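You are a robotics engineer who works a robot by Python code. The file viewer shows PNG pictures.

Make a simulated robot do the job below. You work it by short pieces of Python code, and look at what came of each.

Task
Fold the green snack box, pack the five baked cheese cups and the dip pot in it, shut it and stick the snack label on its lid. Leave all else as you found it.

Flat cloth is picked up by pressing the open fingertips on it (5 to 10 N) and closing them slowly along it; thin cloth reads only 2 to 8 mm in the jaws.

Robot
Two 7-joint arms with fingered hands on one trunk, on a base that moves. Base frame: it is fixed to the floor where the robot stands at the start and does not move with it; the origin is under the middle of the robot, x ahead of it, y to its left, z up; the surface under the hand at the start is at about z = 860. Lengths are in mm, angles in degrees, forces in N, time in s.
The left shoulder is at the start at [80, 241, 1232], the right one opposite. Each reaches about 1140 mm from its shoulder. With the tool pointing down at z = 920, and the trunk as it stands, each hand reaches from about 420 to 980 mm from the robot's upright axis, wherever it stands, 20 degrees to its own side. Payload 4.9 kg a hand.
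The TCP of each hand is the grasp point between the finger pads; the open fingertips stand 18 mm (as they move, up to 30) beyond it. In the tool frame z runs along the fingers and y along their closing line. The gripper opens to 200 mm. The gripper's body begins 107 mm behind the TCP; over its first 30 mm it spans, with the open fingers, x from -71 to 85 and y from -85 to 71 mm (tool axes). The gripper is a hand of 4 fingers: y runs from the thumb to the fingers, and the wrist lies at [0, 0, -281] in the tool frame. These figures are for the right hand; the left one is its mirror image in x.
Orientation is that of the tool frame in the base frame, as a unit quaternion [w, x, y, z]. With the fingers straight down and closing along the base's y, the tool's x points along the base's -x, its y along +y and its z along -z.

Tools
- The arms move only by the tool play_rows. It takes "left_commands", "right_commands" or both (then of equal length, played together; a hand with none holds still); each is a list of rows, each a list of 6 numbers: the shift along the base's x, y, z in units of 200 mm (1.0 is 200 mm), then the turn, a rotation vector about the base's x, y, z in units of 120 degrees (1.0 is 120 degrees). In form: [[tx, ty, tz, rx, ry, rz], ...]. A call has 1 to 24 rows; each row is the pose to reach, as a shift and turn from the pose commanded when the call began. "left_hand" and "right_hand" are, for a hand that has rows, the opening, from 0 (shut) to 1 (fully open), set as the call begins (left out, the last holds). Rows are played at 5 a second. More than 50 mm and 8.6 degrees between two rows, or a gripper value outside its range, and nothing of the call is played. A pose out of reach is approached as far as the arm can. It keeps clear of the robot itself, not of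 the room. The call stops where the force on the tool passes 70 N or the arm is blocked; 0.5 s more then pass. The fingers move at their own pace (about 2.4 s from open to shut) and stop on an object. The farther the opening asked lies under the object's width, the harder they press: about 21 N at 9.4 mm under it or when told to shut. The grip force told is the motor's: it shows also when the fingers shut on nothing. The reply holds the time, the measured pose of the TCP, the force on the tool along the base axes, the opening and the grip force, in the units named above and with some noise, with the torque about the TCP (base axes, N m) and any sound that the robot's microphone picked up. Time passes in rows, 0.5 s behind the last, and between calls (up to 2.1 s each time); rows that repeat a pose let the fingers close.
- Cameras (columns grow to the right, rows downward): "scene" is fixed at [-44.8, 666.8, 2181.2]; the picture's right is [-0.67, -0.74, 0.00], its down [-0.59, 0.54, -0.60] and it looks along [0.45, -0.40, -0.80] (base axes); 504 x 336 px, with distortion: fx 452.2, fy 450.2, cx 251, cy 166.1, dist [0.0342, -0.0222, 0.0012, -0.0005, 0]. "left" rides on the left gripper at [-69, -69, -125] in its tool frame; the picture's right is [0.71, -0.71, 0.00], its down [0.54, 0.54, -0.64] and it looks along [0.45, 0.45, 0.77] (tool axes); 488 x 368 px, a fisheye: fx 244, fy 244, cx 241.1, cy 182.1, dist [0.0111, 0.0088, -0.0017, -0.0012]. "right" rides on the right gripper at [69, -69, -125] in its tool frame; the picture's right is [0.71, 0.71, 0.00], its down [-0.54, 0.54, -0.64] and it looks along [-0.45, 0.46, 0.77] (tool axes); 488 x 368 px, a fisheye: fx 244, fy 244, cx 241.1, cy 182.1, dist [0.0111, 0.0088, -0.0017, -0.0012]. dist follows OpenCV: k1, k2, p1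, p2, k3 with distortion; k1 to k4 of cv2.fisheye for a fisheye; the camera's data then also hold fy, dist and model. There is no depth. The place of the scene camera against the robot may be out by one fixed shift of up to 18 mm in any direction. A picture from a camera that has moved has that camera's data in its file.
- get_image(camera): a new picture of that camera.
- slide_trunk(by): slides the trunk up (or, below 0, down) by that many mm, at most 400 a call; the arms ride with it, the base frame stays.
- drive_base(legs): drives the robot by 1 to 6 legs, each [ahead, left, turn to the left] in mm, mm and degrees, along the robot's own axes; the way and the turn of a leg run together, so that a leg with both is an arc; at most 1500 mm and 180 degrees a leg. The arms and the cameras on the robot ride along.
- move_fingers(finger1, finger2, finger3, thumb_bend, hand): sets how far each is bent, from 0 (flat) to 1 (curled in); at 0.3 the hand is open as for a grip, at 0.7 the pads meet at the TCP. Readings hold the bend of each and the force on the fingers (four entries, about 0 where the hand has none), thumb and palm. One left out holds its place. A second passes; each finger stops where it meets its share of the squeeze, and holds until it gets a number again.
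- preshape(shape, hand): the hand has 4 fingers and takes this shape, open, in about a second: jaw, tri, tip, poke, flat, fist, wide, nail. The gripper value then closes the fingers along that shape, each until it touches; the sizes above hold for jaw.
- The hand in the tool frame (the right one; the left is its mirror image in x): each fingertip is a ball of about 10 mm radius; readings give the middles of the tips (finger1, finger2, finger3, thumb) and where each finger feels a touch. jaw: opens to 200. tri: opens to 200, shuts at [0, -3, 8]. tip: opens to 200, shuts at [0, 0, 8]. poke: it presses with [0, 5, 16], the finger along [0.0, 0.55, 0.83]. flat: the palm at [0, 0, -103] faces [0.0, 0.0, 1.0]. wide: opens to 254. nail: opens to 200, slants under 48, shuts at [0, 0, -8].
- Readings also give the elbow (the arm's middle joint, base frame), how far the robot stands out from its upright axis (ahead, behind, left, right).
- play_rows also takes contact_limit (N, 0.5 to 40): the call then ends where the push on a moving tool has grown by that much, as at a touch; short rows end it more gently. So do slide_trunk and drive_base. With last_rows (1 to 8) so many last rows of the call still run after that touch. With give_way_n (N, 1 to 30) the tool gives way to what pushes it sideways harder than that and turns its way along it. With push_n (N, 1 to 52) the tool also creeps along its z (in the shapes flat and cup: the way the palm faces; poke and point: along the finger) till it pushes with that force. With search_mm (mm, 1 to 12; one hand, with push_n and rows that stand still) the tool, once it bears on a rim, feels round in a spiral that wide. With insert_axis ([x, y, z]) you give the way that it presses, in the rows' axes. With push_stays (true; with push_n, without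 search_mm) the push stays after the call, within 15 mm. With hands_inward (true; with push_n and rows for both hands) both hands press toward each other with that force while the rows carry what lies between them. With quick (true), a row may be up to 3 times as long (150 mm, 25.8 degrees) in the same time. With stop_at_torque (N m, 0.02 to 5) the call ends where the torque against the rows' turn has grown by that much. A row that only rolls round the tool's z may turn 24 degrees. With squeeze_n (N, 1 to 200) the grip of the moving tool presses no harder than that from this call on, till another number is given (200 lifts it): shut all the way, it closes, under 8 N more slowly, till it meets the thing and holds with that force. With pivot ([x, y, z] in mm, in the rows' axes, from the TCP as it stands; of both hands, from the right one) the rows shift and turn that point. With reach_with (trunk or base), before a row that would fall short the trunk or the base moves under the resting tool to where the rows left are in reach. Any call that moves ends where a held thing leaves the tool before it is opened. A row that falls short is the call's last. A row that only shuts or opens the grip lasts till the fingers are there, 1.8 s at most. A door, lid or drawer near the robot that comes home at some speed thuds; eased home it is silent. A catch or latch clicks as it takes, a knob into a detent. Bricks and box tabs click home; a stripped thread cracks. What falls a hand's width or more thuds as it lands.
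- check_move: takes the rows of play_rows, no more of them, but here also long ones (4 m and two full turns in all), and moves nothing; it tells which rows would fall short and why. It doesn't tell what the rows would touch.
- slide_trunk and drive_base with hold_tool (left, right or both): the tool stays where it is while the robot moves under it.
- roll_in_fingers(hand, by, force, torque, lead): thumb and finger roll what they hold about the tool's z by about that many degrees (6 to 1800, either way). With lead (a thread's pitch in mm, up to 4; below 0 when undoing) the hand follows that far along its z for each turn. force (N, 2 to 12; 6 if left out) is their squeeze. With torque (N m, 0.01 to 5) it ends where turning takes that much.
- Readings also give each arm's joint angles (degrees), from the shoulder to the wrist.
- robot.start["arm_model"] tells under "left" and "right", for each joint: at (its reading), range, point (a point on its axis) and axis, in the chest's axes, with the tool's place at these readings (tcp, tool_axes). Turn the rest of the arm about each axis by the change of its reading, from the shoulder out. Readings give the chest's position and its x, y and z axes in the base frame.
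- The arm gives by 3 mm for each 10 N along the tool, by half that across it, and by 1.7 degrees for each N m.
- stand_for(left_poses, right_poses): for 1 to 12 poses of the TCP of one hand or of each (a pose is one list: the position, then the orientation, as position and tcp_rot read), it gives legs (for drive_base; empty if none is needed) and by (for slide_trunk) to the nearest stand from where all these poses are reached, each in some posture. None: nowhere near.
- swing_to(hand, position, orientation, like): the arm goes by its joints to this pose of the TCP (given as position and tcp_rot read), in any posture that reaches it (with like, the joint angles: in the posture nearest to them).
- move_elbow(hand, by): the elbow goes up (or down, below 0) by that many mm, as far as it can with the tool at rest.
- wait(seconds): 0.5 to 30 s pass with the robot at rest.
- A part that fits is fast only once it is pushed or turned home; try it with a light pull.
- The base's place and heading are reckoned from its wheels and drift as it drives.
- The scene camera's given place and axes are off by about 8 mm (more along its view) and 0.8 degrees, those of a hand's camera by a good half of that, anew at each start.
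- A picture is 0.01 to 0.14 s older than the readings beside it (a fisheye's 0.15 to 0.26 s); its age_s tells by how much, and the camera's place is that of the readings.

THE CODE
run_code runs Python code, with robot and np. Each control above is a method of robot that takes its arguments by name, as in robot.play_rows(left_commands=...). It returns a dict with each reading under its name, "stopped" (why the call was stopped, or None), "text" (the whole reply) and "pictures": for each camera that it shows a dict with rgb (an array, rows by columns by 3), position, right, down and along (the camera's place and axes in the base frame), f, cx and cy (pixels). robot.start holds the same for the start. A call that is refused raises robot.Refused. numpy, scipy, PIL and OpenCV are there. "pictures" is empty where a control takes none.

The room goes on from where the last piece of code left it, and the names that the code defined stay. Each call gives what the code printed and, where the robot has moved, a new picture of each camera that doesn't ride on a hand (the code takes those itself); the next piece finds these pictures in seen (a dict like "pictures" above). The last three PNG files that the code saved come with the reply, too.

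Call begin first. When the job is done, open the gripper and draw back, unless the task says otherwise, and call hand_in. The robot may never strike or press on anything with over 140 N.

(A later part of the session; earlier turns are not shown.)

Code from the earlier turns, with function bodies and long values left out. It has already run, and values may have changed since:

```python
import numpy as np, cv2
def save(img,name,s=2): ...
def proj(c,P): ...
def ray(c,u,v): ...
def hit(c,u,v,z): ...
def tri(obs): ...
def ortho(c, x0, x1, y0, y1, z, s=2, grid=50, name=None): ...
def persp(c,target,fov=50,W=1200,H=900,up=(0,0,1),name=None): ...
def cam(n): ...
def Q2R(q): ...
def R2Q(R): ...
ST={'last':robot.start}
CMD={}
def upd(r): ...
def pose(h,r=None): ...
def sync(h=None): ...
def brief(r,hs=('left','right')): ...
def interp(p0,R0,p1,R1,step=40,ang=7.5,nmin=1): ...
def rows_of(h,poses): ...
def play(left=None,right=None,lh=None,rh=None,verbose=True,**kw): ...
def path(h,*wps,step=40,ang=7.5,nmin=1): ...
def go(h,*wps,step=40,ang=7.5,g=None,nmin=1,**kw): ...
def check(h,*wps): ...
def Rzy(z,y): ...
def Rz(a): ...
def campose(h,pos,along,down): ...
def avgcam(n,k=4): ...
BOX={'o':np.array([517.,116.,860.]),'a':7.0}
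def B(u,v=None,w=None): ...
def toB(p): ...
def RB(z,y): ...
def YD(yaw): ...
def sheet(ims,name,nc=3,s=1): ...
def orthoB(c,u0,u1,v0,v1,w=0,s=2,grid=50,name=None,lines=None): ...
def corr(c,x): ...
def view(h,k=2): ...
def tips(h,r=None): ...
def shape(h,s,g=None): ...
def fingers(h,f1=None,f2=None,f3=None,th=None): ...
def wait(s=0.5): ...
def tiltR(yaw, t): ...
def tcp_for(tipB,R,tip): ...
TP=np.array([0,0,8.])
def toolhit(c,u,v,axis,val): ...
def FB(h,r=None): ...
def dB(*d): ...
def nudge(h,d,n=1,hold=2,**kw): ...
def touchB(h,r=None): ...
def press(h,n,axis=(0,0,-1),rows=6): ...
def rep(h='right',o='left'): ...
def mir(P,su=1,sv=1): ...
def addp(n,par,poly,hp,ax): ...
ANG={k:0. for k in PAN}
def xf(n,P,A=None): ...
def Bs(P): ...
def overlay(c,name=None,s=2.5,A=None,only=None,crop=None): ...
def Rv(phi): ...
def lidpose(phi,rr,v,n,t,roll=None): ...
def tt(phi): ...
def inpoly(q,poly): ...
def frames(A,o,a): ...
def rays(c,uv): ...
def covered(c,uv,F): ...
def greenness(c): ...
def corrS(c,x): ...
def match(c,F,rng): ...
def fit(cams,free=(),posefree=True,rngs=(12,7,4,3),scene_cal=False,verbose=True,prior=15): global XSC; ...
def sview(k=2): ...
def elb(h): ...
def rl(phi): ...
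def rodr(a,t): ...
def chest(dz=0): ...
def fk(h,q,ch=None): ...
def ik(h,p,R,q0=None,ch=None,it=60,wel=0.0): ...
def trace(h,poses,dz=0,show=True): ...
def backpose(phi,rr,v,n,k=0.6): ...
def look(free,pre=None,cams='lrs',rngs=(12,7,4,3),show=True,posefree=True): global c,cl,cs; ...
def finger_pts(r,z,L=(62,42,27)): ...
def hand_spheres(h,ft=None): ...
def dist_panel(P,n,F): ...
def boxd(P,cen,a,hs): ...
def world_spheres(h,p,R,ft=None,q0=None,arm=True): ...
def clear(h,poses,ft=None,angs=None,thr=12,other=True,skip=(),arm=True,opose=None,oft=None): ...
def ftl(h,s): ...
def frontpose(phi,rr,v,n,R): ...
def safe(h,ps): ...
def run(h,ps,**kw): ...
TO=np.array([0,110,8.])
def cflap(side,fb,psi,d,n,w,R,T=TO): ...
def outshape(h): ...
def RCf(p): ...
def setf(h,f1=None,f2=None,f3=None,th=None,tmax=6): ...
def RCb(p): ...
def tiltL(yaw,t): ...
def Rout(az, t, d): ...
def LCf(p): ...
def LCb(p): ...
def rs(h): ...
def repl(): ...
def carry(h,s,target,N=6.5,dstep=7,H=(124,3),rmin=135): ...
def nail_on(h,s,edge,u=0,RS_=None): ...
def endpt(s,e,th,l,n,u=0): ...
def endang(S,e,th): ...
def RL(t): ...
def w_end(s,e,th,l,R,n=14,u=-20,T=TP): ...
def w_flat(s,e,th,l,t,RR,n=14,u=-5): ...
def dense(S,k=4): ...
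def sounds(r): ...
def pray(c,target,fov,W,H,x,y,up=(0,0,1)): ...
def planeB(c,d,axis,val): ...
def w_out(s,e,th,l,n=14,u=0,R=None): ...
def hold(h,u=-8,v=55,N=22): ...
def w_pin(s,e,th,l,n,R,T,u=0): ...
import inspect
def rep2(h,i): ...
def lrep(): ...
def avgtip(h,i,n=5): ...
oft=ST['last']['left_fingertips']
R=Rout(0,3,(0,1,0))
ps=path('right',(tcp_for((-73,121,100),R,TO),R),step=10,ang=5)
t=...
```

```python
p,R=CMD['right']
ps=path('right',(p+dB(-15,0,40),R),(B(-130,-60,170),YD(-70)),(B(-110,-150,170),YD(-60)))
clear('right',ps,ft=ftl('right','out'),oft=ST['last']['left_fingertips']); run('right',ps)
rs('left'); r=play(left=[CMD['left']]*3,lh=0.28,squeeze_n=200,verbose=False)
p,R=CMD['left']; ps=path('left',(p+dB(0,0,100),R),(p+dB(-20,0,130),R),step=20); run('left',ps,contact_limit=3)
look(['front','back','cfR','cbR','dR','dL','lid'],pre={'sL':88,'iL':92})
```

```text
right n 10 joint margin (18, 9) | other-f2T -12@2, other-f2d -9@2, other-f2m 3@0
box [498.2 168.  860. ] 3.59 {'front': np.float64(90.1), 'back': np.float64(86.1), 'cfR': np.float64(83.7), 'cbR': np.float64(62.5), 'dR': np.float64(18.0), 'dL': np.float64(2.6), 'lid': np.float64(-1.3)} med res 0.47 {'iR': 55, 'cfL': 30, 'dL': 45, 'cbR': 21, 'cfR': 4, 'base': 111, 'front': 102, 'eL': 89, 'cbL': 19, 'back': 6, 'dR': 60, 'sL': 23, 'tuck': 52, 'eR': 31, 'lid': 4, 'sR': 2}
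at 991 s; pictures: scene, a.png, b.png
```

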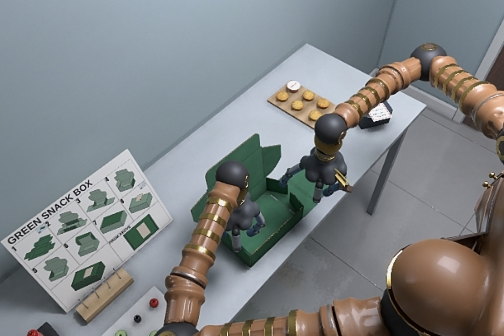

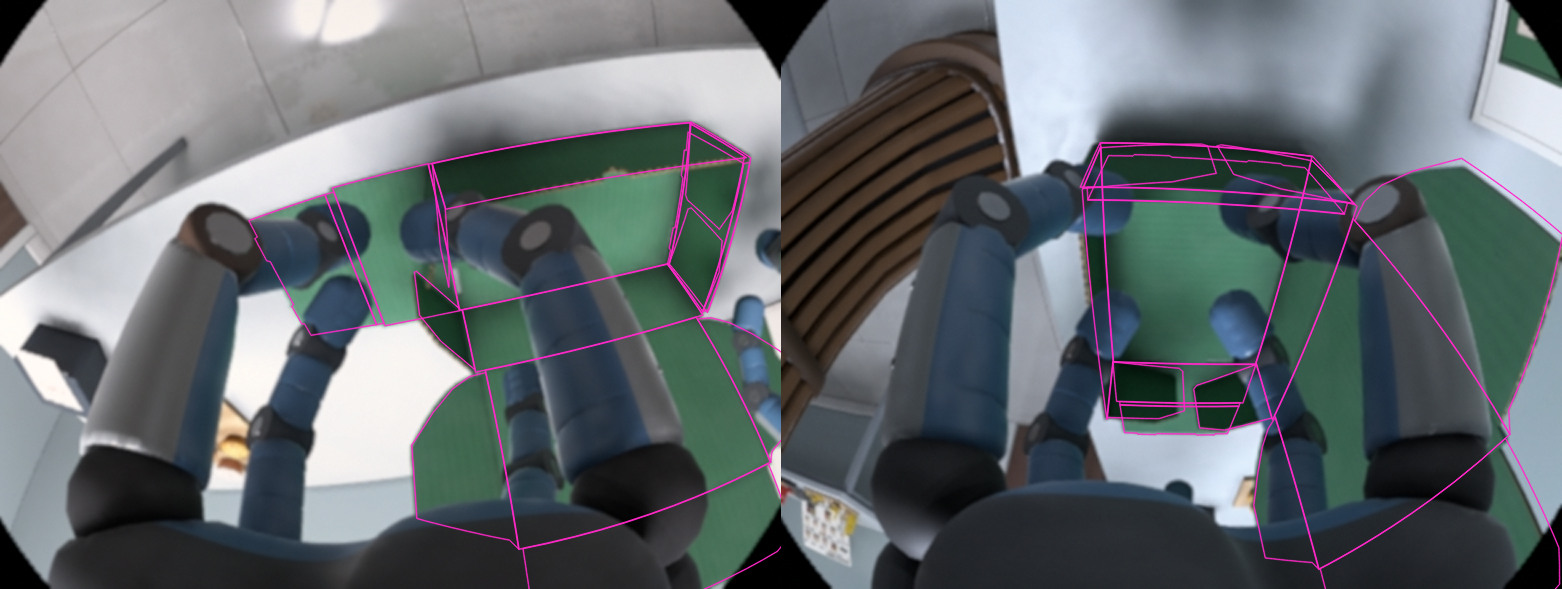

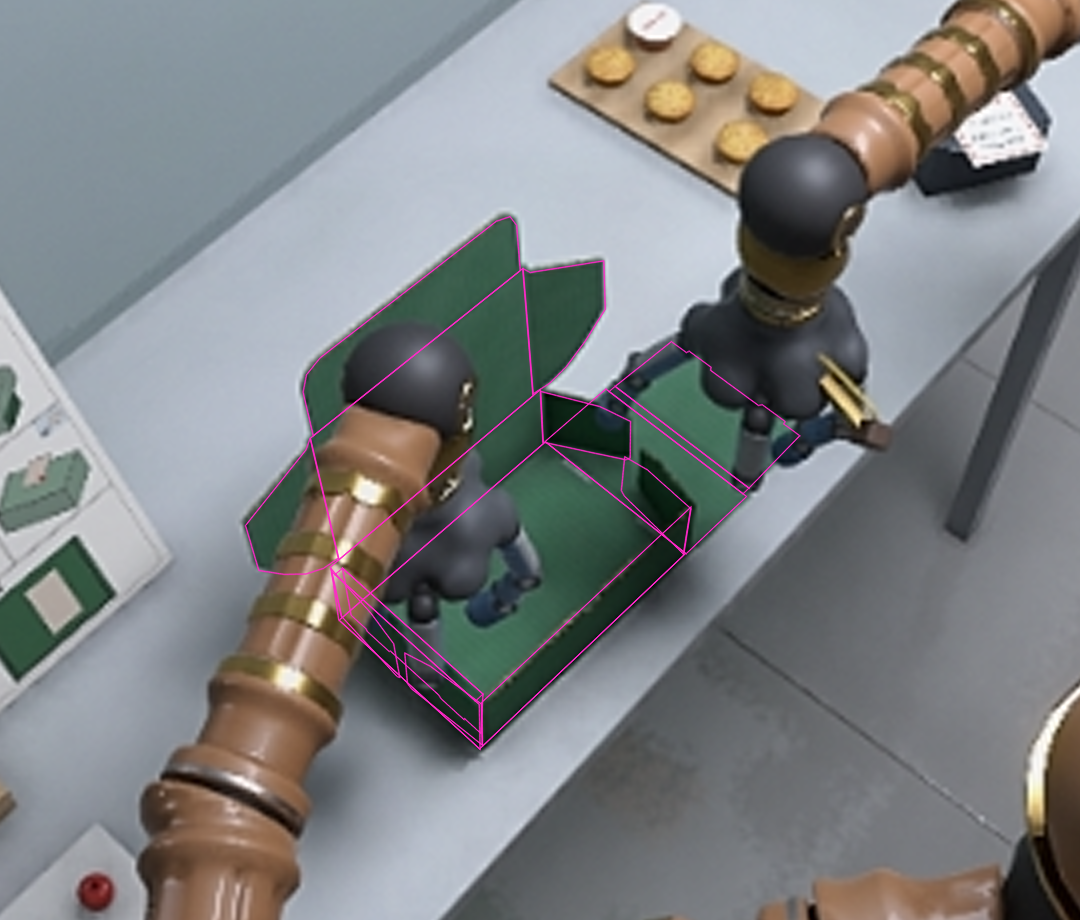

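```python
def runc(h,ps,ft=None,oft=None,lim=0,skip=(),angs=None,**kw):
    o='left' if h=='right' else 'right'
    res=clear(h,ps,ft=ft if ft is not None else ST['last'][h+'_fingertips'],oft=oft if oft is not None else ST['last'][o+'_fingertips'],skip=skip,angs=angs)
    m=min([v[0]+(6 if k[0]=='other' else 0) for k,v in res.items()] or [99])
    if m<lim: raise RuntimeError('clearance %.0f'%m)
    return run(h,ps,**kw)
ANG.update(cfR=70,sL=90,iL=90)
setf('left',0.63,0.52,0.52,0.63)
print(tips('left').round(1))
R=YD(135)
ps=path('left',(B(-2,121,130),R),(B(-2,121,36),R),step=20)
clear('left',ps,ft=ST['last']['left_fingertips'],oft=ST['last']['right_fingertips'])
```

```text
left tips [[-28.0, -0.0, 8.0], [1.0, 55.0, 8.0], [55.0, -0.0, 8.0], [0.0, -28.0, 8.0]]
[[-47.7 141.  149.4]
 [-63.4  80.9 149.7]
 [ 13.5  85.4 149.2]
 [ -7.9 142.6 149. ]]
left n 7 joint margin (24, 0) | cbL-thT -0@4, cfL-f1T 2@6, eL-thT 3@4, eL-f1T 4@4, sL-thT 6@3, sL-f1T 7@3, cbL-thd 7@5, cfL-f1d 10@6, eL-thd 10@4, eL-f1d 11@4
at 993 s; pictures: scene
```

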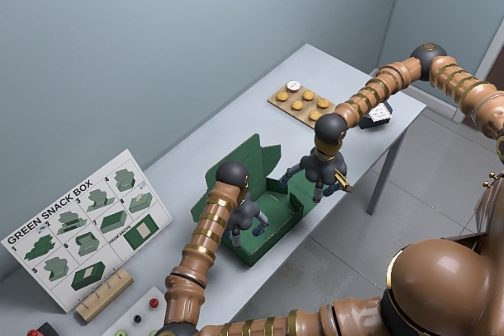

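```python
ANG.update(cfL=90,cbL=90)
runc('left',ps,contact_limit=3); rs('left')
nudge('left',(0,-3,0))
r=nudge('left',(0,0,-20),n=10,hold=0,contact_limit=3); print(r['stopped'],tips('left').round(1))
press('left',22); print(touchB('left'),ST['last']['left_finger forces'],ST['last']['left_bend'])
```

```text
left n 7 joint margin (24, 0) | eL-thT 3@4, eL-f1T 4@4, sL-thT 6@3, cbL-thT 6@4, sL-f1T 7@3, cfL-f1T 7@4, eL-thd 10@4, eL-f1d 11@4
stopped in row 9 (left hand): the force on the tool changed by as much as was asked; the commanded pose now lies on the row's line, as far along as the tool got [[-22.7 138.4  15.2]
 [-41.9  79.9  15.6]
 [ 37.8  79.6  15.2]
 [ 17.2 138.2  14.6]]
press left [-1.   0.2 18.2] None [[-22.0, 137.0, 13.0], [-41.0, 80.0, 12.0], [37.0, 80.0, 13.0], [18.0, 137.0, 12.0]]
[None, array([-42.8,  83.2,   2.6]), array([39.6, 82.2,  1.9]), None] [0.1, 12.8, 10.1, 0.0, 0.0, 0.1] [0.63, 0.52, 0.52, 0.63]
at 1004 s; pictures: scene
```

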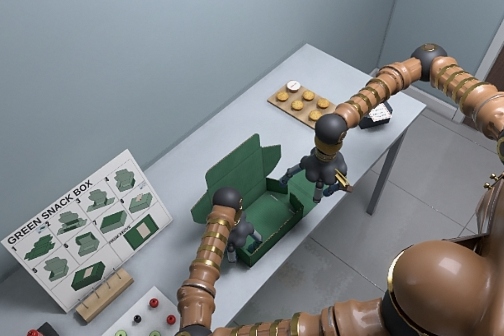

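```python
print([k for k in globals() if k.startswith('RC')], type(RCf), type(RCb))
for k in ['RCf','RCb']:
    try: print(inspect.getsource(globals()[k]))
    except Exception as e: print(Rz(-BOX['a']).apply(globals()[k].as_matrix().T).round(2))
look(['cfR','cbR','front','back'],pre={'cfR':68},cams='rs',show=True)
```

```text
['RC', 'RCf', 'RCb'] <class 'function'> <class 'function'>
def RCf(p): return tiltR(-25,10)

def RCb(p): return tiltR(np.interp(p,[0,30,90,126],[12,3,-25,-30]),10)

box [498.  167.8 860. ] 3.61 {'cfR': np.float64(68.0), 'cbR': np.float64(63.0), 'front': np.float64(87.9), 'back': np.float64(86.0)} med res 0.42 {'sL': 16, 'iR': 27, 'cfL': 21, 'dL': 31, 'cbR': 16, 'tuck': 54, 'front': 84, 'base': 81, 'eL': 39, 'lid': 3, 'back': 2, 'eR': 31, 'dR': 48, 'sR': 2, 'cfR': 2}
at 1004 s; pictures: scene, a.png, b.png
```

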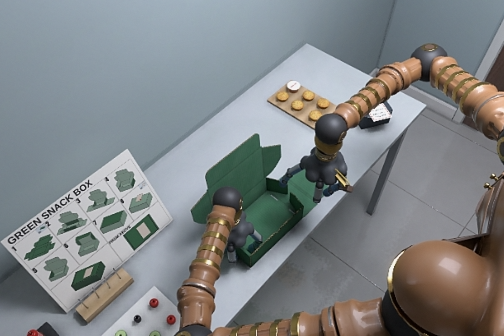

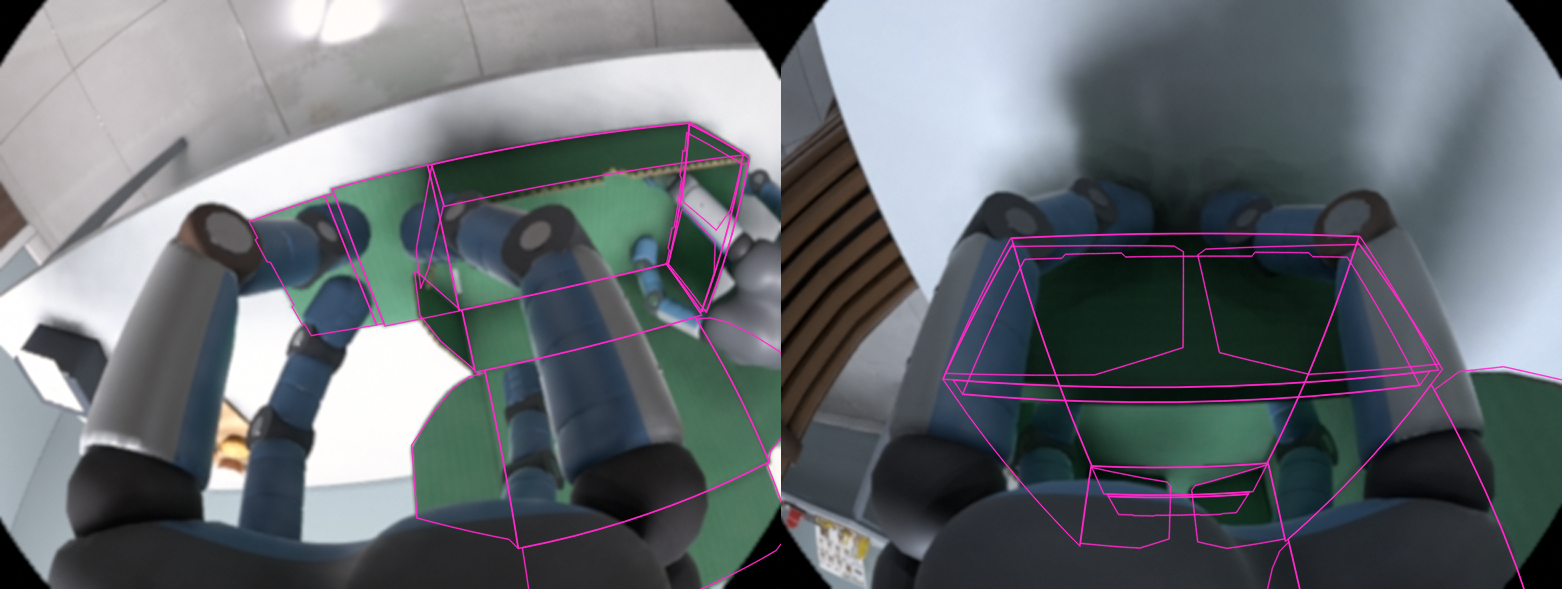

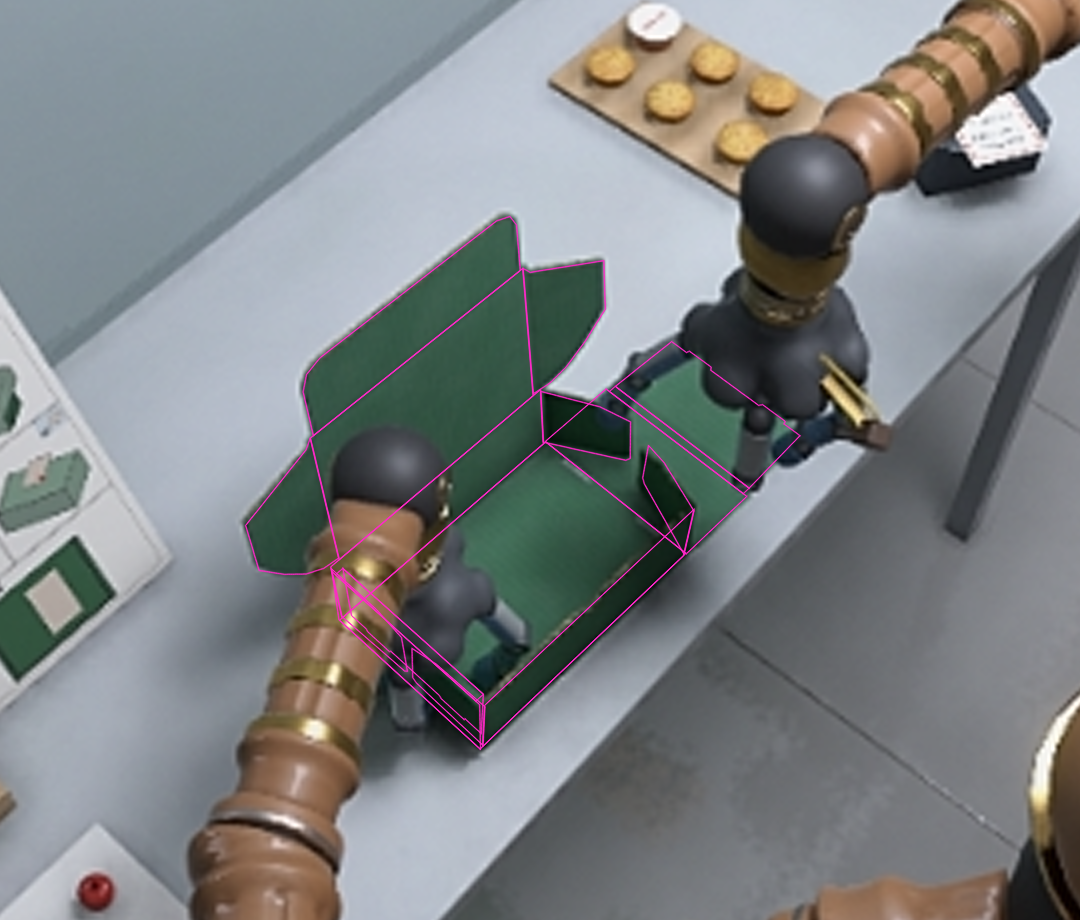

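```python
oft=ST['last']['left_fingertips']; fo=ftl('right','out')
def flap_plan(fb,p0,p1=121):
    RR=RCf if fb<0 else RCb; key='cfR' if fb<0 else 'cbR'
    S=list(np.arange(p0,p1,5.))+[p1]
    P=[cflap(-1,fb,s,60,13.5,42,RR(s)) for s in S]; A=[{key:max(s,ANG[key])} for s in S]
    return P,A,key
for fb,p0,oth in [(-1,55,{}),(1,50,{'cfR':85}),(1,50,{})]:
    P,A,key=flap_plan(fb,p0)
    for a in A: a.update(oth)
    clear('right',P,ft=fo,oft=oft,angs=A)
```

```text
right n 15 joint margin (23, 0) | cfR-f2T -1@3, iR-thT 6@7, cfR-f2d 6@14, sR-thT 7@14, table-thT 9@0, iR-f3T 9@0, sR-f3T 9@13, eR-f1T 10@11, eR-f3T 10@14, sR-f1T 11@10, iR-f1T 11@9, eR-thT 12@14
right n 16 joint margin (31, 8) | cbR-f2T -1@3, cbR-f2d 5@3, iR-thT 6@3, cfR-f2m 6@12, sR-thT 6@15, cfR-f2d 7@12, table-thT 9@0, eR-thT 9@15, iR-f1T 9@0, iR-f3T 9@0, sR-f1T 9@10, eR-f1T 9@12, sR-f3T 9@14, eR-f3T 10@15
right n 16 joint margin (31, 8) | cbR-f2T -1@3, cbR-f2d 5@3, iR-thT 6@3, sR-thT 6@15, table-thT 9@0, eR-thT 9@15, iR-f1T 9@0, iR-f3T 9@0, sR-f1T 9@10, eR-f1T 9@12, sR-f3T 9@14, eR-f3T 10@15, cfR-f2m 11@9
at 1004 s; pictures: none, as the robot has not moved
```

```python
P,A,key=flap_plan(1,48,122)
p0,R0=P[0]
ps=path('right',(p0+dB(-10,-30,100),R0),(p0+dB(-5,-15,20),R0),(p0,R0))
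runc('right',ps,ft=fo)
r=run('right',P+[P[-1]]*3); rep2('right',1)
back=P[::-1][:9]
run('right',back); ANG['cbR']=86
P,A,key=flap_plan(-1,52,122); p0,R0=P[0]
p,R=CMD['right']
ps=path('right',(p+dB(0,-45,0),R),(p0+dB(5,-15,0),R0),(p0,R0),step=20)
runc('right',ps,ft=fo)
r=run('right',P+[P[-1]]*3); rep2('right',1)
run('right',P[::-1][:10]); ANG['cfR']=86
p,R=CMD['right']
ps=path('right',(p+dB(0,-25,10),R),(p+dB(0,-25,110),R),(B(-60,-230,180),YD(-45))); runc('right',ps,ft=fo)
look(['cfR','cbR','front','back'],cams='lrs',show=True)
```

```text
right n 12 joint margin (19, 0) | table-thT 9@11, iR-thT 9@11, iR-f1T 9@11, iR-f3T 9@11
[  21.6 -100.2   45.6] F [-0.1 -0.8 -0.1] touch [ 21.2 -89.5  38.5] | other [-1.5  1.4 21.4] None []
right n 8 joint margin (22, 7) | iR-thT 6@0, table-thT 9@0, iR-f1T 9@0, iR-f3T 9@0
[ -24.2 -102.8   43.4] F [ 0.6 -0.3  0.2] touch [-25.9 -90.7  37. ] | other [-1.8  0.8 21.8] None []
right n 7 joint margin (17, 3) | 
box [497.7 167.4 860. ] 3.52 {'cfR': np.float64(86.0), 'cbR': np.float64(80.7), 'front': np.float64(88.8), 'back': np.float64(85.9)} med res 0.4 {'front': 83, 'eL': 34, 'dL': 42, 'base': 82, 'sL': 12, 'iR': 67, 'cfL': 19, 'cbR': 16, 'cfR': 2, 'tuck': 61, 'lid': 4, 'back': 11, 'eR': 39, 'dR': 52, 'sR': 4}
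at 1025 s; pictures: scene, a.png, b.png
```

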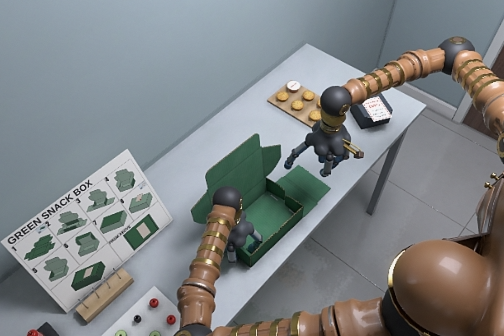

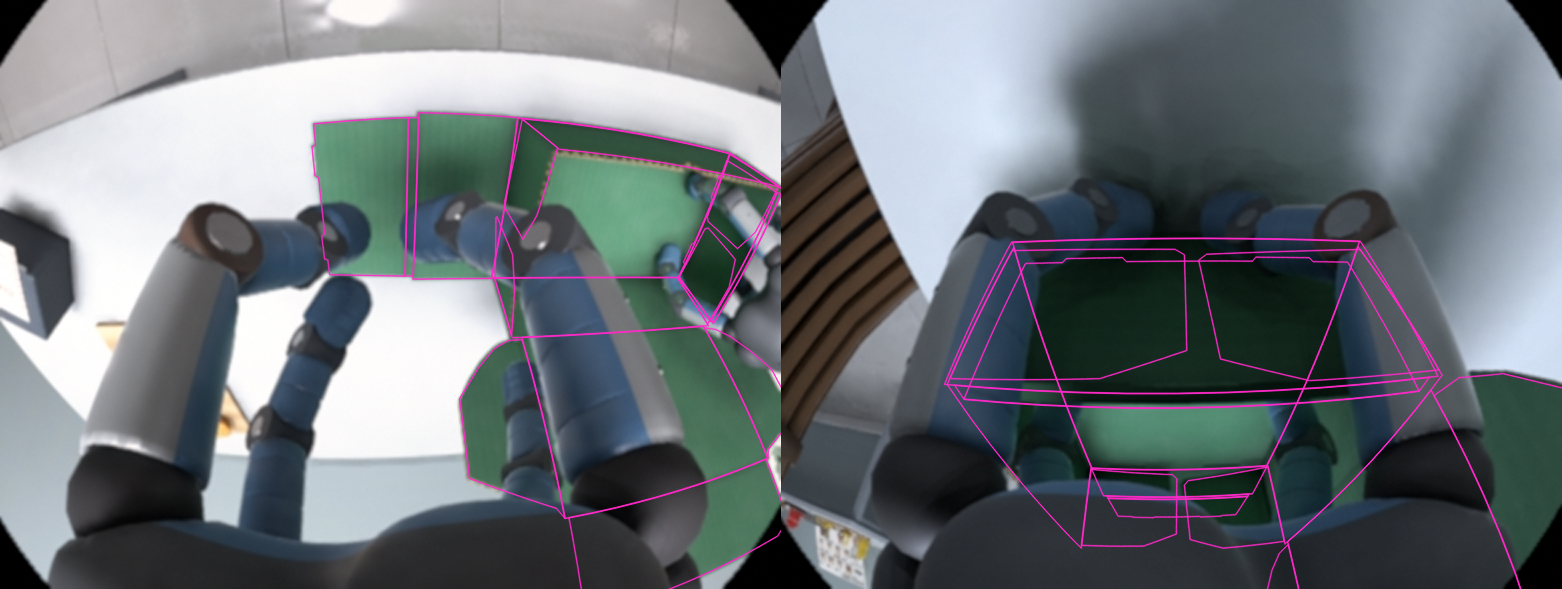

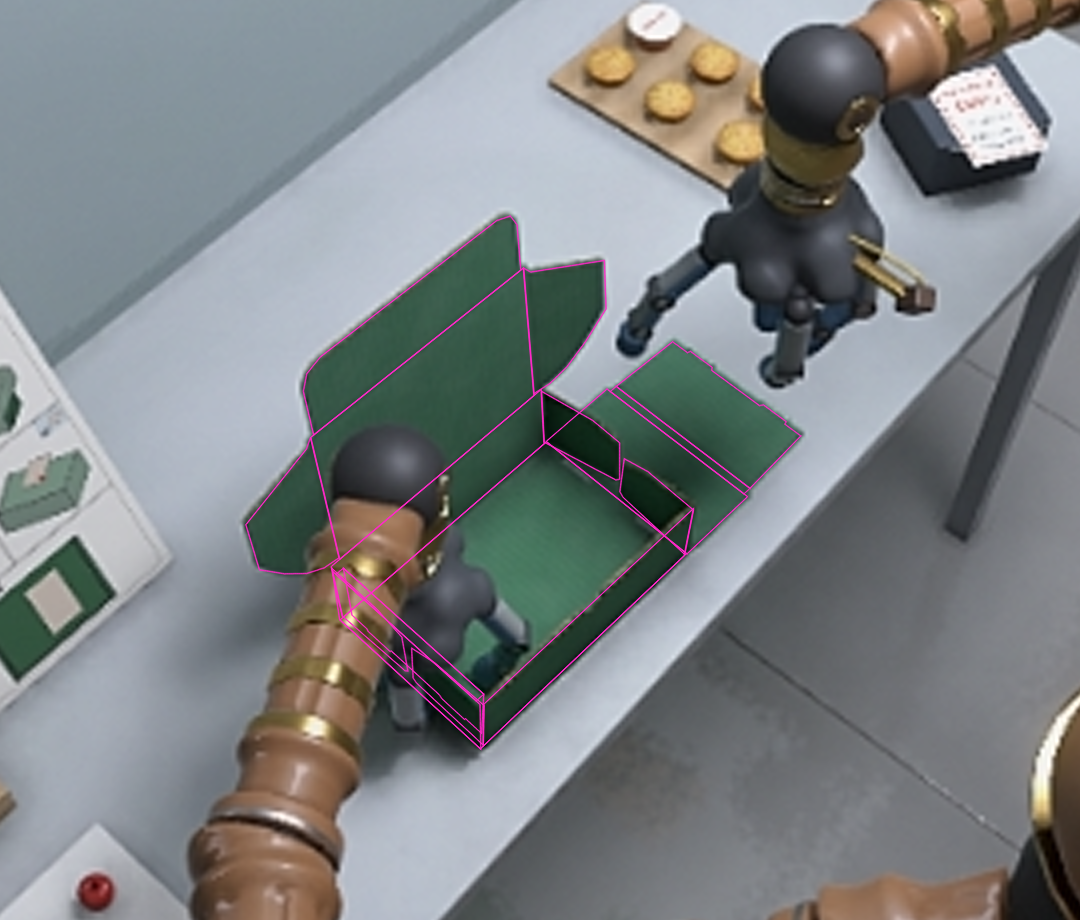

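```python
P,A,key=flap_plan(1,68,129)
p0,R0=P[0]
ps=path('right',(p0+dB(-10,-30,100),R0),(p0+dB(-5,-15,20),R0),(p0,R0))
runc('right',ps,ft=fo)
r=run('right',P+[P[-1]]*3); rep2('right',1)
run('right',P[::-1][:11]); ANG['cbR']=88
P,A,key=flap_plan(-1,68,128); p0,R0=P[0]
p,R=CMD['right']
ps=path('right',(p+dB(0,-25,0),R),(p0+dB(5,-15,0),R0),(p0,R0),step=20)
runc('right',ps,ft=fo)
r=run('right',P+[P[-1]]*3); rep2('right',1)
run('right',P[::-1][:11]); ANG['cfR']=88
p,R=CMD['right']; Rd=Rout(0,20,(0,1,0))
ps=path('right',(p+dB(0,-25,10),R),(p+dB(0,-25,100),R),(tcp_for((30,-163,140),Rd,TO),Rd),(tcp_for((52,-163,138),Rd,TO),Rd)); runc('right',ps,ft=fo)
for u in [70,85,100]:
    go('right',(tcp_for((u,-163,136),Rd,TO),Rd),step=4,verbose=False); wait(.5); rep2('right',1)
go('right',(tcp_for((30,-163,140),Rd,TO),Rd),step=8,verbose=False)
ps=path('right',(B(-60,-250,190),YD(-45))); runc('right',ps,ft=fo)
look(['cfR','cbR','front','back','dR','lid','dL'],pre={'dR':8},cams='lrs',show=True)
```

```text
right n 9 joint margin (22, 0) | iR-thT 6@8, table-thT 9@8, iR-f1T 9@8, iR-f3T 9@8
[ 24.5 -96.8  40.6] F [-0.3 -0.8 -0.2] touch [ 34.2 -90.8  34.1] | other [-1.3  0.5 21.2] None []
right n 6 joint margin (24, 4) | iR-thT 6@0, table-thT 9@0, iR-f1T 9@0, iR-f3T 9@0
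[-23.9 -96.   44.4] F [ 0.4 -0.4 -0.1] touch [-28.7 -86.2  41.2] | other [-1.8  0.6 21.2] None []
right n 14 joint margin (12, 9) | dR-f2T 12@13
[  70.1 -162.9  136.4] F [-0.3 -0.5  0.5] touch [  80.9 -169.   132.3] | other [-2.1  0.9 21.8] None []
[  87.2 -164.3  138.9] F [-1.7 -0.1 -0.3] touch [  97.2 -159.7  134.6] | other [-1.9  0.7 21.3] None []
[ 101.2 -171.2  139.5] F [-1.2 -0.1 -0.1] touch [ 113.1 -165.1  134.4] | other [-2.   1.1 21.6] None []
right n 7 joint margin (13, 0) | 
box [498.9 167.2 860. ] 3.58 {'cfR': np.float64(88.0), 'cbR': np.float64(90.9), 'front': np.float64(88.9), 'back': np.float64(84.9), 'dR': np.float64(-1.6), 'lid': np.float64(-1.9), 'dL': np.float64(1.2)} med res 0.41 {'front': 82, 'eL': 32, 'dL': 47, 'base': 83, 'sL': 12, 'iR': 69, 'cfL': 19, 'cbR': 7, 'cfR': 2, 'tuck': 62, 'lid': 4, 'back': 2, 'eR': 37, 'dR': 52, 'sR': 4}
at 1057 s; pictures: scene, a.png, b.png
```

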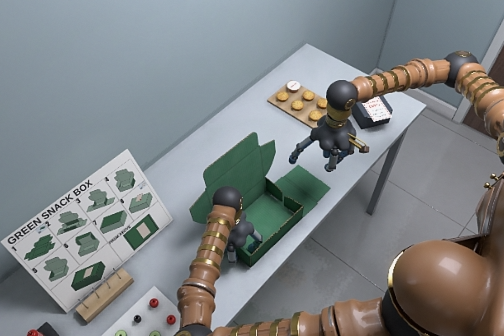

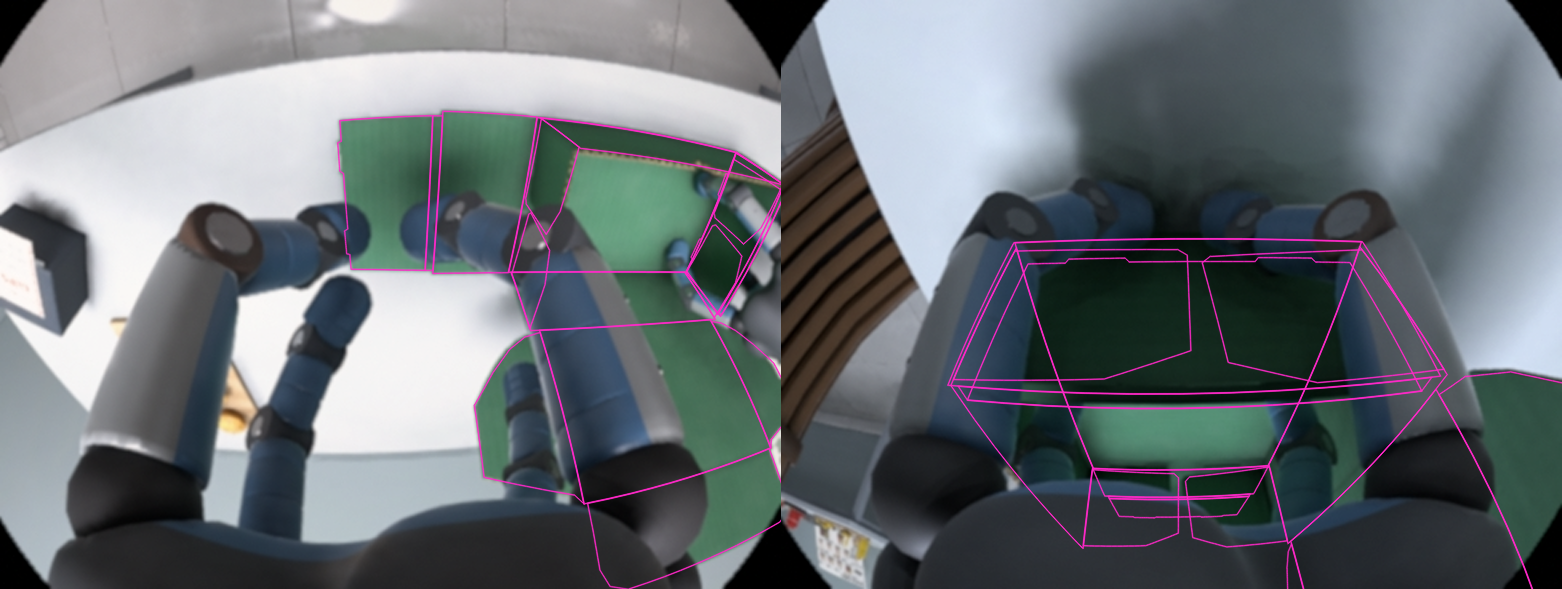

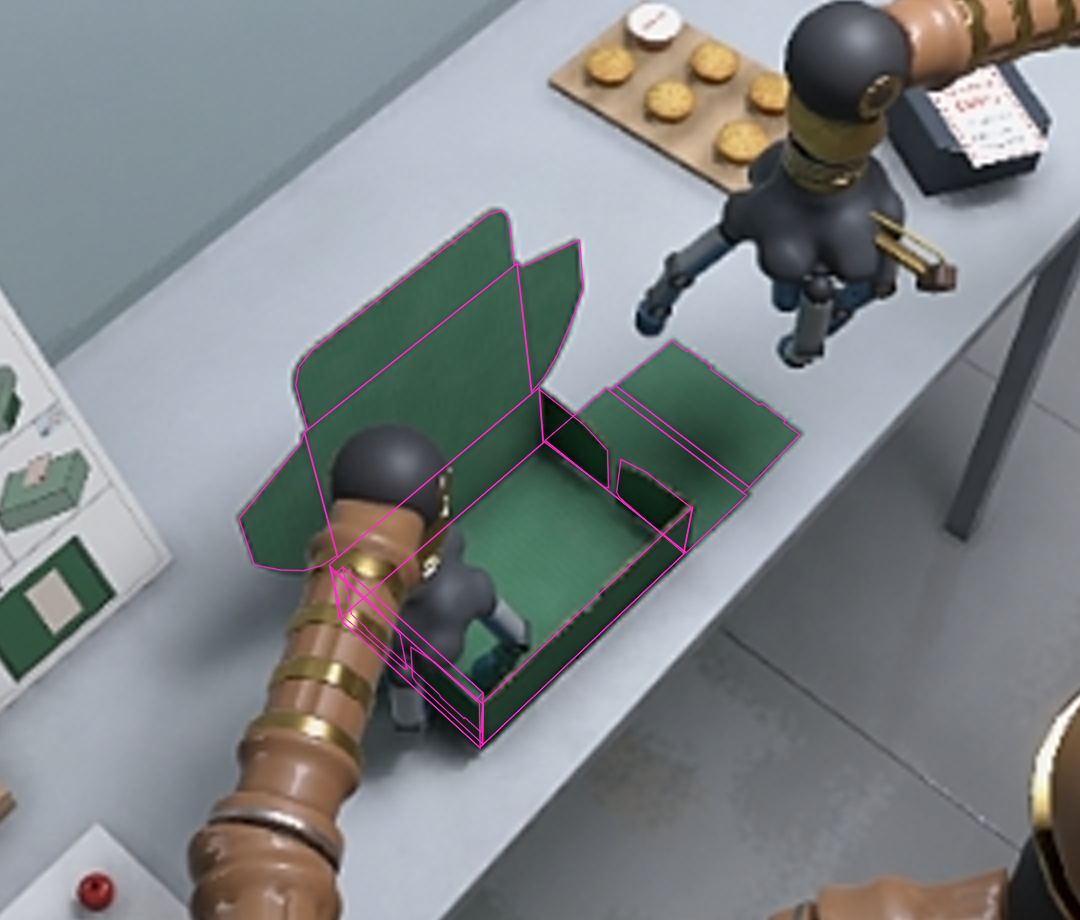

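```python
shape('right','poke'); wait(1); wait(1); print(ST['last']['right_fingertips'])
R=tiltR(0,40); RS=R
ps=path('right',(tcp_for((0,-305,120),R,TP),R),(tcp_for((0,-305,60),R,TP),R))
runc('right',ps,ft=ftl('right','poke')); print(elb('right'))
clear('right',[(tcp_for((0,-305,8),R,TP),R)],ft=ftl('right','poke'),oft=oft)
nail_on('right',-1,286,RS_=R)
```

```text
[[34.3, -0.2, -38.8], [-0.2, 34.2, -39.6], [-33.5, 0.2, -38.4], [-0.4, 0.3, 8.7]]
right n 10 joint margin (20, 0) | 
[-382. -663.  295.]
right n 1 joint margin (28, 0) | table-thT -2@0, table-thd 4@0, iR-thT 9@0
[   0.4 -305.     8.6] [-0.2  0.8  2.1] [ 1.000e+00 -3.058e+02 -1.000e-01] | hold [-1.3  1.1 21.7] None
[  -0.8 -297.2   10.7] [ 0.4 -0.4  2.2] [-9.000e-01 -2.913e+02  1.000e-01] | hold [-1.2  0.9 20.8] None
[  -1.5 -295.5    8.4] [-0.2 -0.8  2.3] [  -1.2 -295.9   -0.4] | hold [-1.1  1.3 21.2] None
[  -0.9 -294.     8.9] [ 0.2 -1.1  1.7] [  -0.7 -292.7    0.5] | hold [-1.7  1.6 20.9] None
[  -0.8 -292.     9.6] [-1.1 -3.3  1.8] [  -1.9 -286.     3.5] | hold [-1.3  1.6 21.2] None
at 1072 s; pictures: scene
```

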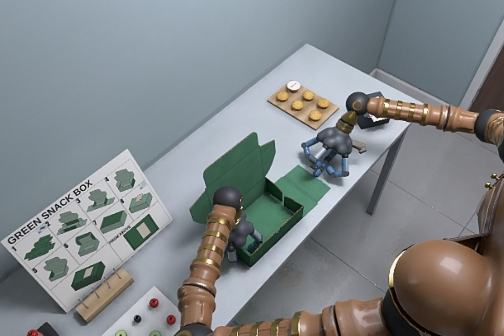

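```python
r=nudge('right',(0,0,4),n=8,hold=2,push_n=7,insert_axis=list(dB(0,1,0))); rep('right','left')
r=nudge('right',(0,0,3),n=6,hold=2,push_n=7,insert_axis=list(dB(0,1,0))); rep('right','left')
```

```text
[-1.000e-01 -2.916e+02  1.260e+01] [-1.1 -8.   0. ] [  -3.  -286.9    3.6] | hold [-1.6  2.3 21.3] None
[-1.000e-01 -2.925e+02  1.710e+01] [-0.2 -6.1  0.1] [  -2.6 -285.8    7.9] | hold [-1.3  2.  21.1] None
at 1077 s; pictures: scene
```

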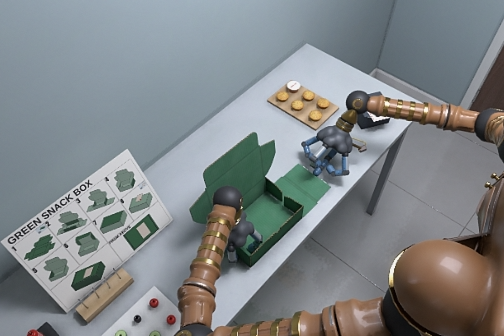

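```python
np.set_printoptions(suppress=True)
carry('right',-1,58,N=7.5,dstep=9,H=(204,3),rmin=70)
cs=sview(); overlay(cs,'b.png',s=4,crop=(130,80,400,310))
```

```text
3.6 82.1 Fr,Ft 6.4 -0.8 [  -0.1 -291.2   27.6] [-0.1 -6.4  0.7] [  -3.9 -284.7   18.2] | hold [-1.3  1.7 21.3] None
11.0 82.2 Fr,Ft 6.6 -1.2 [   0.8 -286.3   42.5] [-0.3 -6.6  1.1] [  -2.6 -280.8   32.7] | hold [-1.6  1.9 20.6] None
21.9 81.7 Fr,Ft 6.6 -1.5 [   0.1 -281.9   53.4] [ 0.9 -6.5  2.1] [  -2.8 -275.3   44.7] | hold [-1.5  1.4 21.5] None
30.1 82.6 Fr,Ft 6.2 -1.5 [   0.4 -273.4   63.7] [ 0.1 -5.7  2.8] [  -1.8 -266.6   54.9] | hold [-1.2  1.9 21.2] None
39.4 81.4 Fr,Ft 6.9 -1.6 [   0.8 -264.2   72.3] [-0.5 -5.8  4.1] [  -1.1 -256.4   62.9] | hold [-1.3  1.5 20.8] None
48.3 80.7 Fr,Ft 6.4 -1.0 [   0.5 -250.8   80.6] [-0.7 -4.3  4.9] [  -1.1 -244.    71.1] | hold [-1.3  1.6 20.8] None
at 1096 s; pictures: scene, b.png
```

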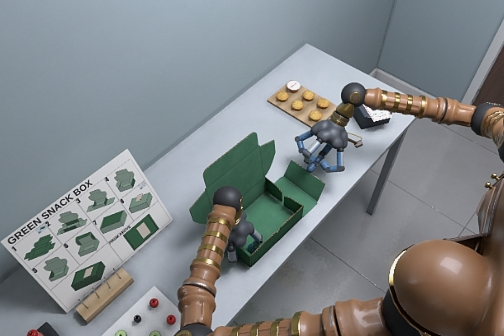

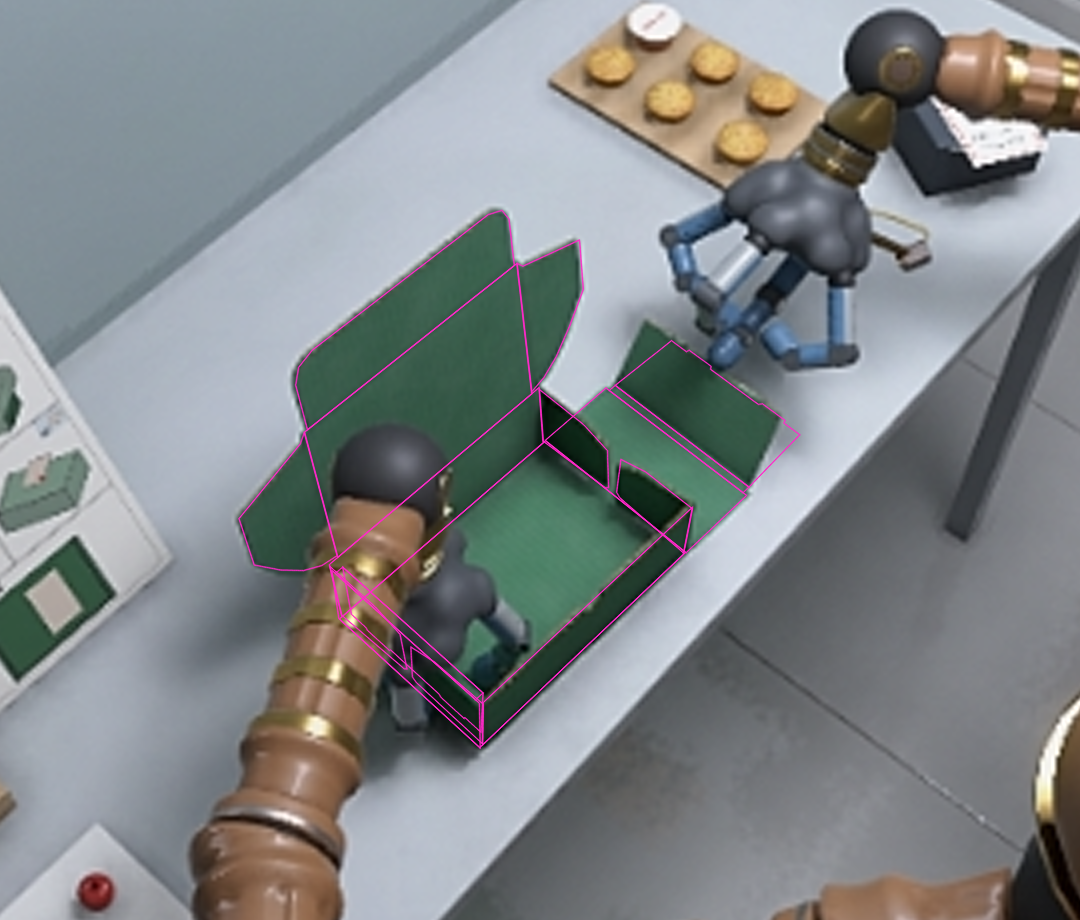

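```python
sync('right'); R=RS
def arcp(al,rho): return (tcp_for((0,-(204+6.5+rho*np.cos(np.radians(al))),12+rho*np.sin(np.radians(al))),R,TP),R)
go('right',arcp(52,81),arcp(45,82),arcp(40,84),arcp(37,92),arcp(37,115),step=4,verbose=False); rs('right'); rep('right','left')
look(['eR','iR'],pre={'sR':18,'iR':17,'eR':0},show=True)
```

```text
[  -2.6 -299.4   82. ] [-0.3  0.1 -0.1] None | hold [-1.2  0.7 21.3] None
box [498.7 167.1 860. ] 3.86 {'eR': np.float64(0.4), 'iR': np.float64(11.8)} med res 0.43 {'front': 55, 'eL': 16, 'dL': 63, 'base': 57, 'sL': 5, 'iR': 77, 'iL': 3, 'cbR': 13, 'cfR': 7, 'tuck': 57, 'lid': 6, 'back': 8, 'eR': 35, 'dR': 60, 'sR': 23, 'cfL': 11, 'cbL': 1}
at 1101 s; pictures: scene, a.png, b.png
```

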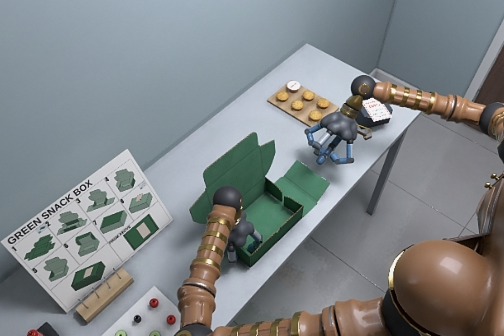

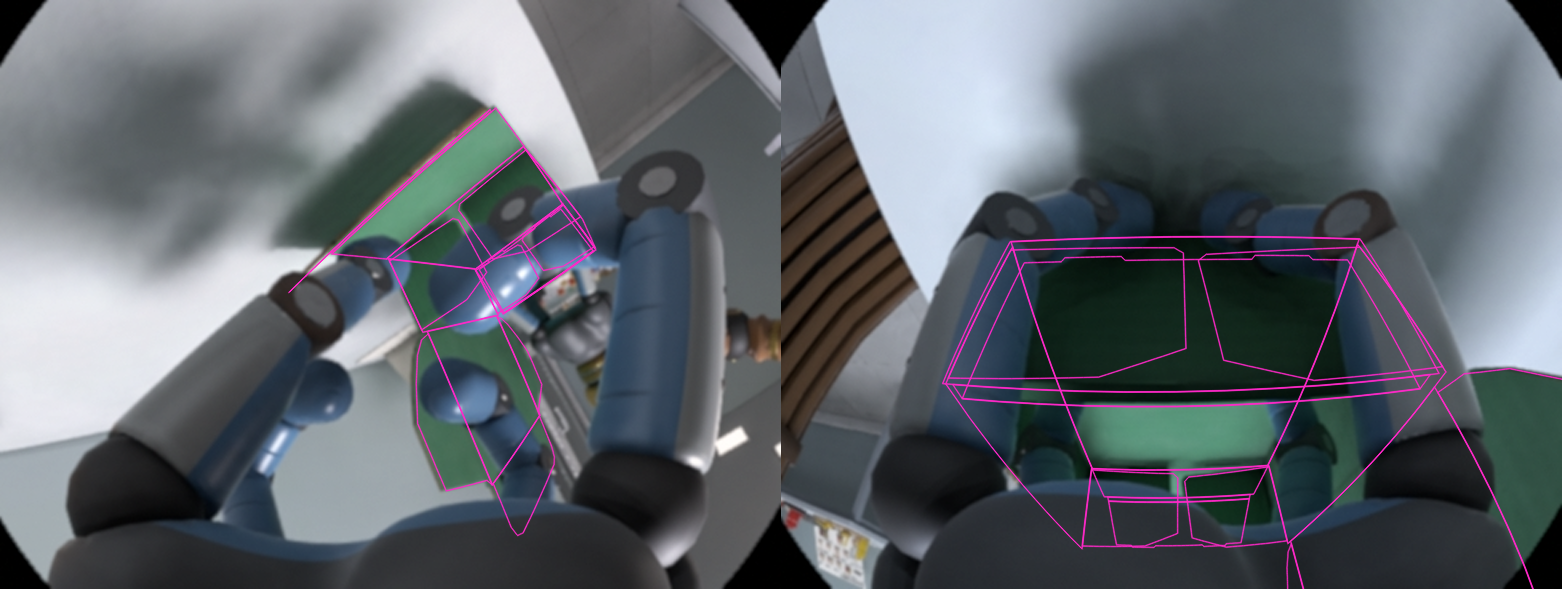

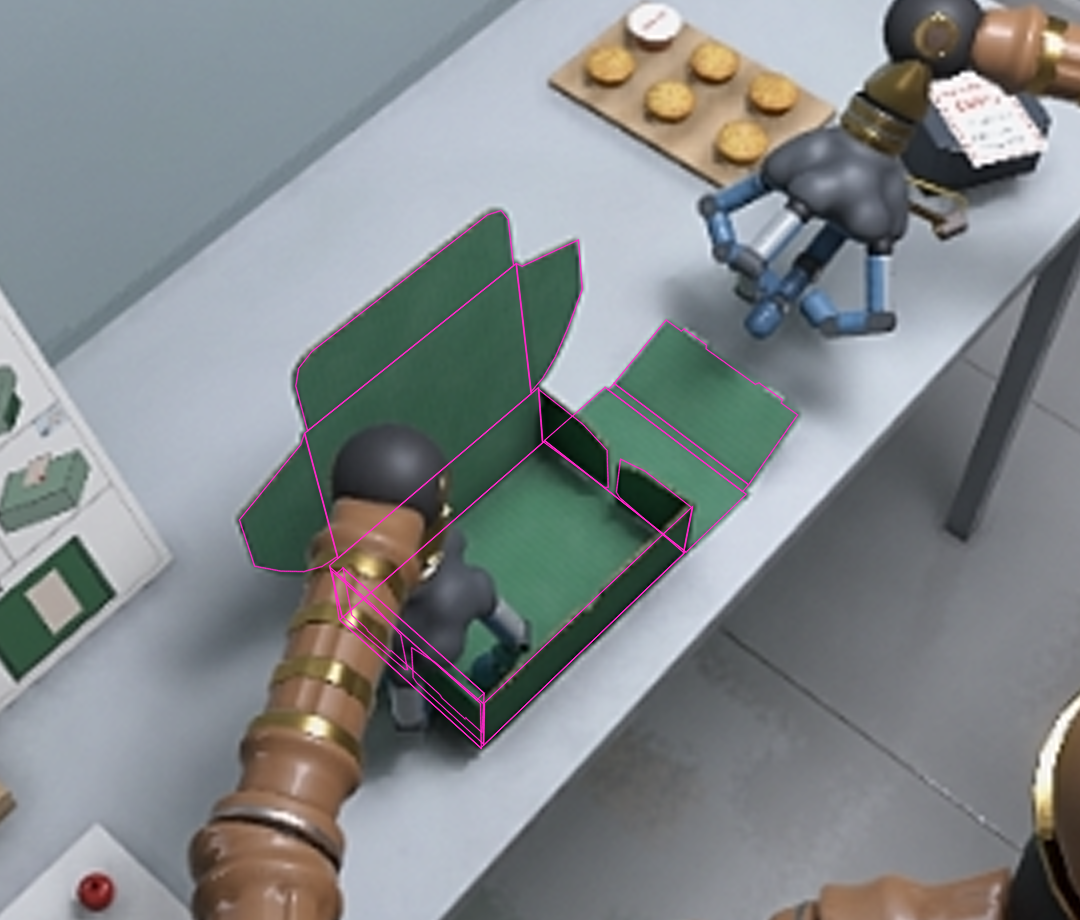

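```python
S=[(0,30,72,58),(8,42,66,58),(22,52,60,58),(42,58,52,55),(62,60,48,48),(78,60,48,40),(90,62,50,30),(91,80,58,20),(91,95,62,12),(91,108,66,8)]
D=dense(S,5)
for u_ in [-15,-22]:
    P=[w_end(-1,e,th,l,tiltR(0,t),u=u_) for e,th,l,t in D]; A=[endang('R',e,th) for e,th,l,t in D]
    clear('right',P,ft=ftl('right','poke'),oft=ST['last']['left_fingertips'],angs=A)
p0,R0=P[0]
pre=path('right',(p0+dB(0,-45,30),R0),(p0+dB(0,-35,-4),R0),(p0+dB(0,0,-5),R0),step=15)
clear('right',pre,ft=ftl('right','poke'),oft=oft)
```

```text
right n 46 joint margin (24, 0) | iR-thT -3@45, iR-thd 6@0, other-f2m 8@45, lid-f3m 9@45
right n 46 joint margin (22, 0) | iR-thT -3@45, iR-thd 6@0, other-f2m 9@45
right n 9 joint margin (21, 2) | iR-thT 4@8, iR-thd 10@8, table-thT 11@8
at 1101 s; pictures: none, as the robot has not moved
```

```python
runc('right',pre,ft=ftl('right','poke')); rep('right','left')
for k in range(0,30,5):
    r=run('right',P[k:k+5]+[P[k+4]]*2); print(D[k+4].round(0),end=' '); rep('right','left')
    if np.linalg.norm(FB('right'))>7 or r['stopped']: break
cs=sview(); overlay(cs,'b.png',s=4,crop=(130,80,400,310),A={**ANG,**A[k+4]})
cr=view('right'); overlay(cr,'a.png',s=2,A={**ANG,**A[k+4]});
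```

```text
right n 9 joint margin (21, 2) | iR-thT 4@8, iR-thd 10@8, table-thT 11@8
[ -21.  -273.4   23. ] [-0.4 -0.1  0.5] None | hold [-1.9  0.5 20.9] None
[ 6. 40. 67. 58.] [ -20.  -260.5   52.4] [ 0.1 -0.6 -0. ] [ -19.6 -253.7   58.2] | hold [-1.   1.  21.3] None
[19. 50. 61. 58.] [ -20.4 -235.6   83.1] [ 0.2 -1.2 -0.3] [ -20.  -227.3   85.2] | hold [-1.4  1.6 21.4] None
[38. 57. 54. 56.] [ -20.1 -195.6  110. ] [-0.5 -1.7  0.2] [ -24.5 -186.5  103.3] | hold [-1.1  1.3 21.2] None
[58. 60. 49. 49.] [ -20.1 -158.   122.5] [ 0.2 -1.3  1.1] [ -23.7 -149.8  115. ] | hold [-1.3  1.1 21.2] None
[75. 60. 48. 42.] [ -20.6 -120.7  123. ] [ 0.4 -0.9  0.9] [ -24.3 -113.4  114.1] | hold [-1.1  0.7 21.3] None
[88. 62. 50. 32.] [-18.8 -90.7 120.9] [-0.1 -0.6  1.1] [-20.7 -85.4 110.5] | hold [-1.3  0.5 21.5] None
at 1115 s; pictures: scene, b.png, a.png
```

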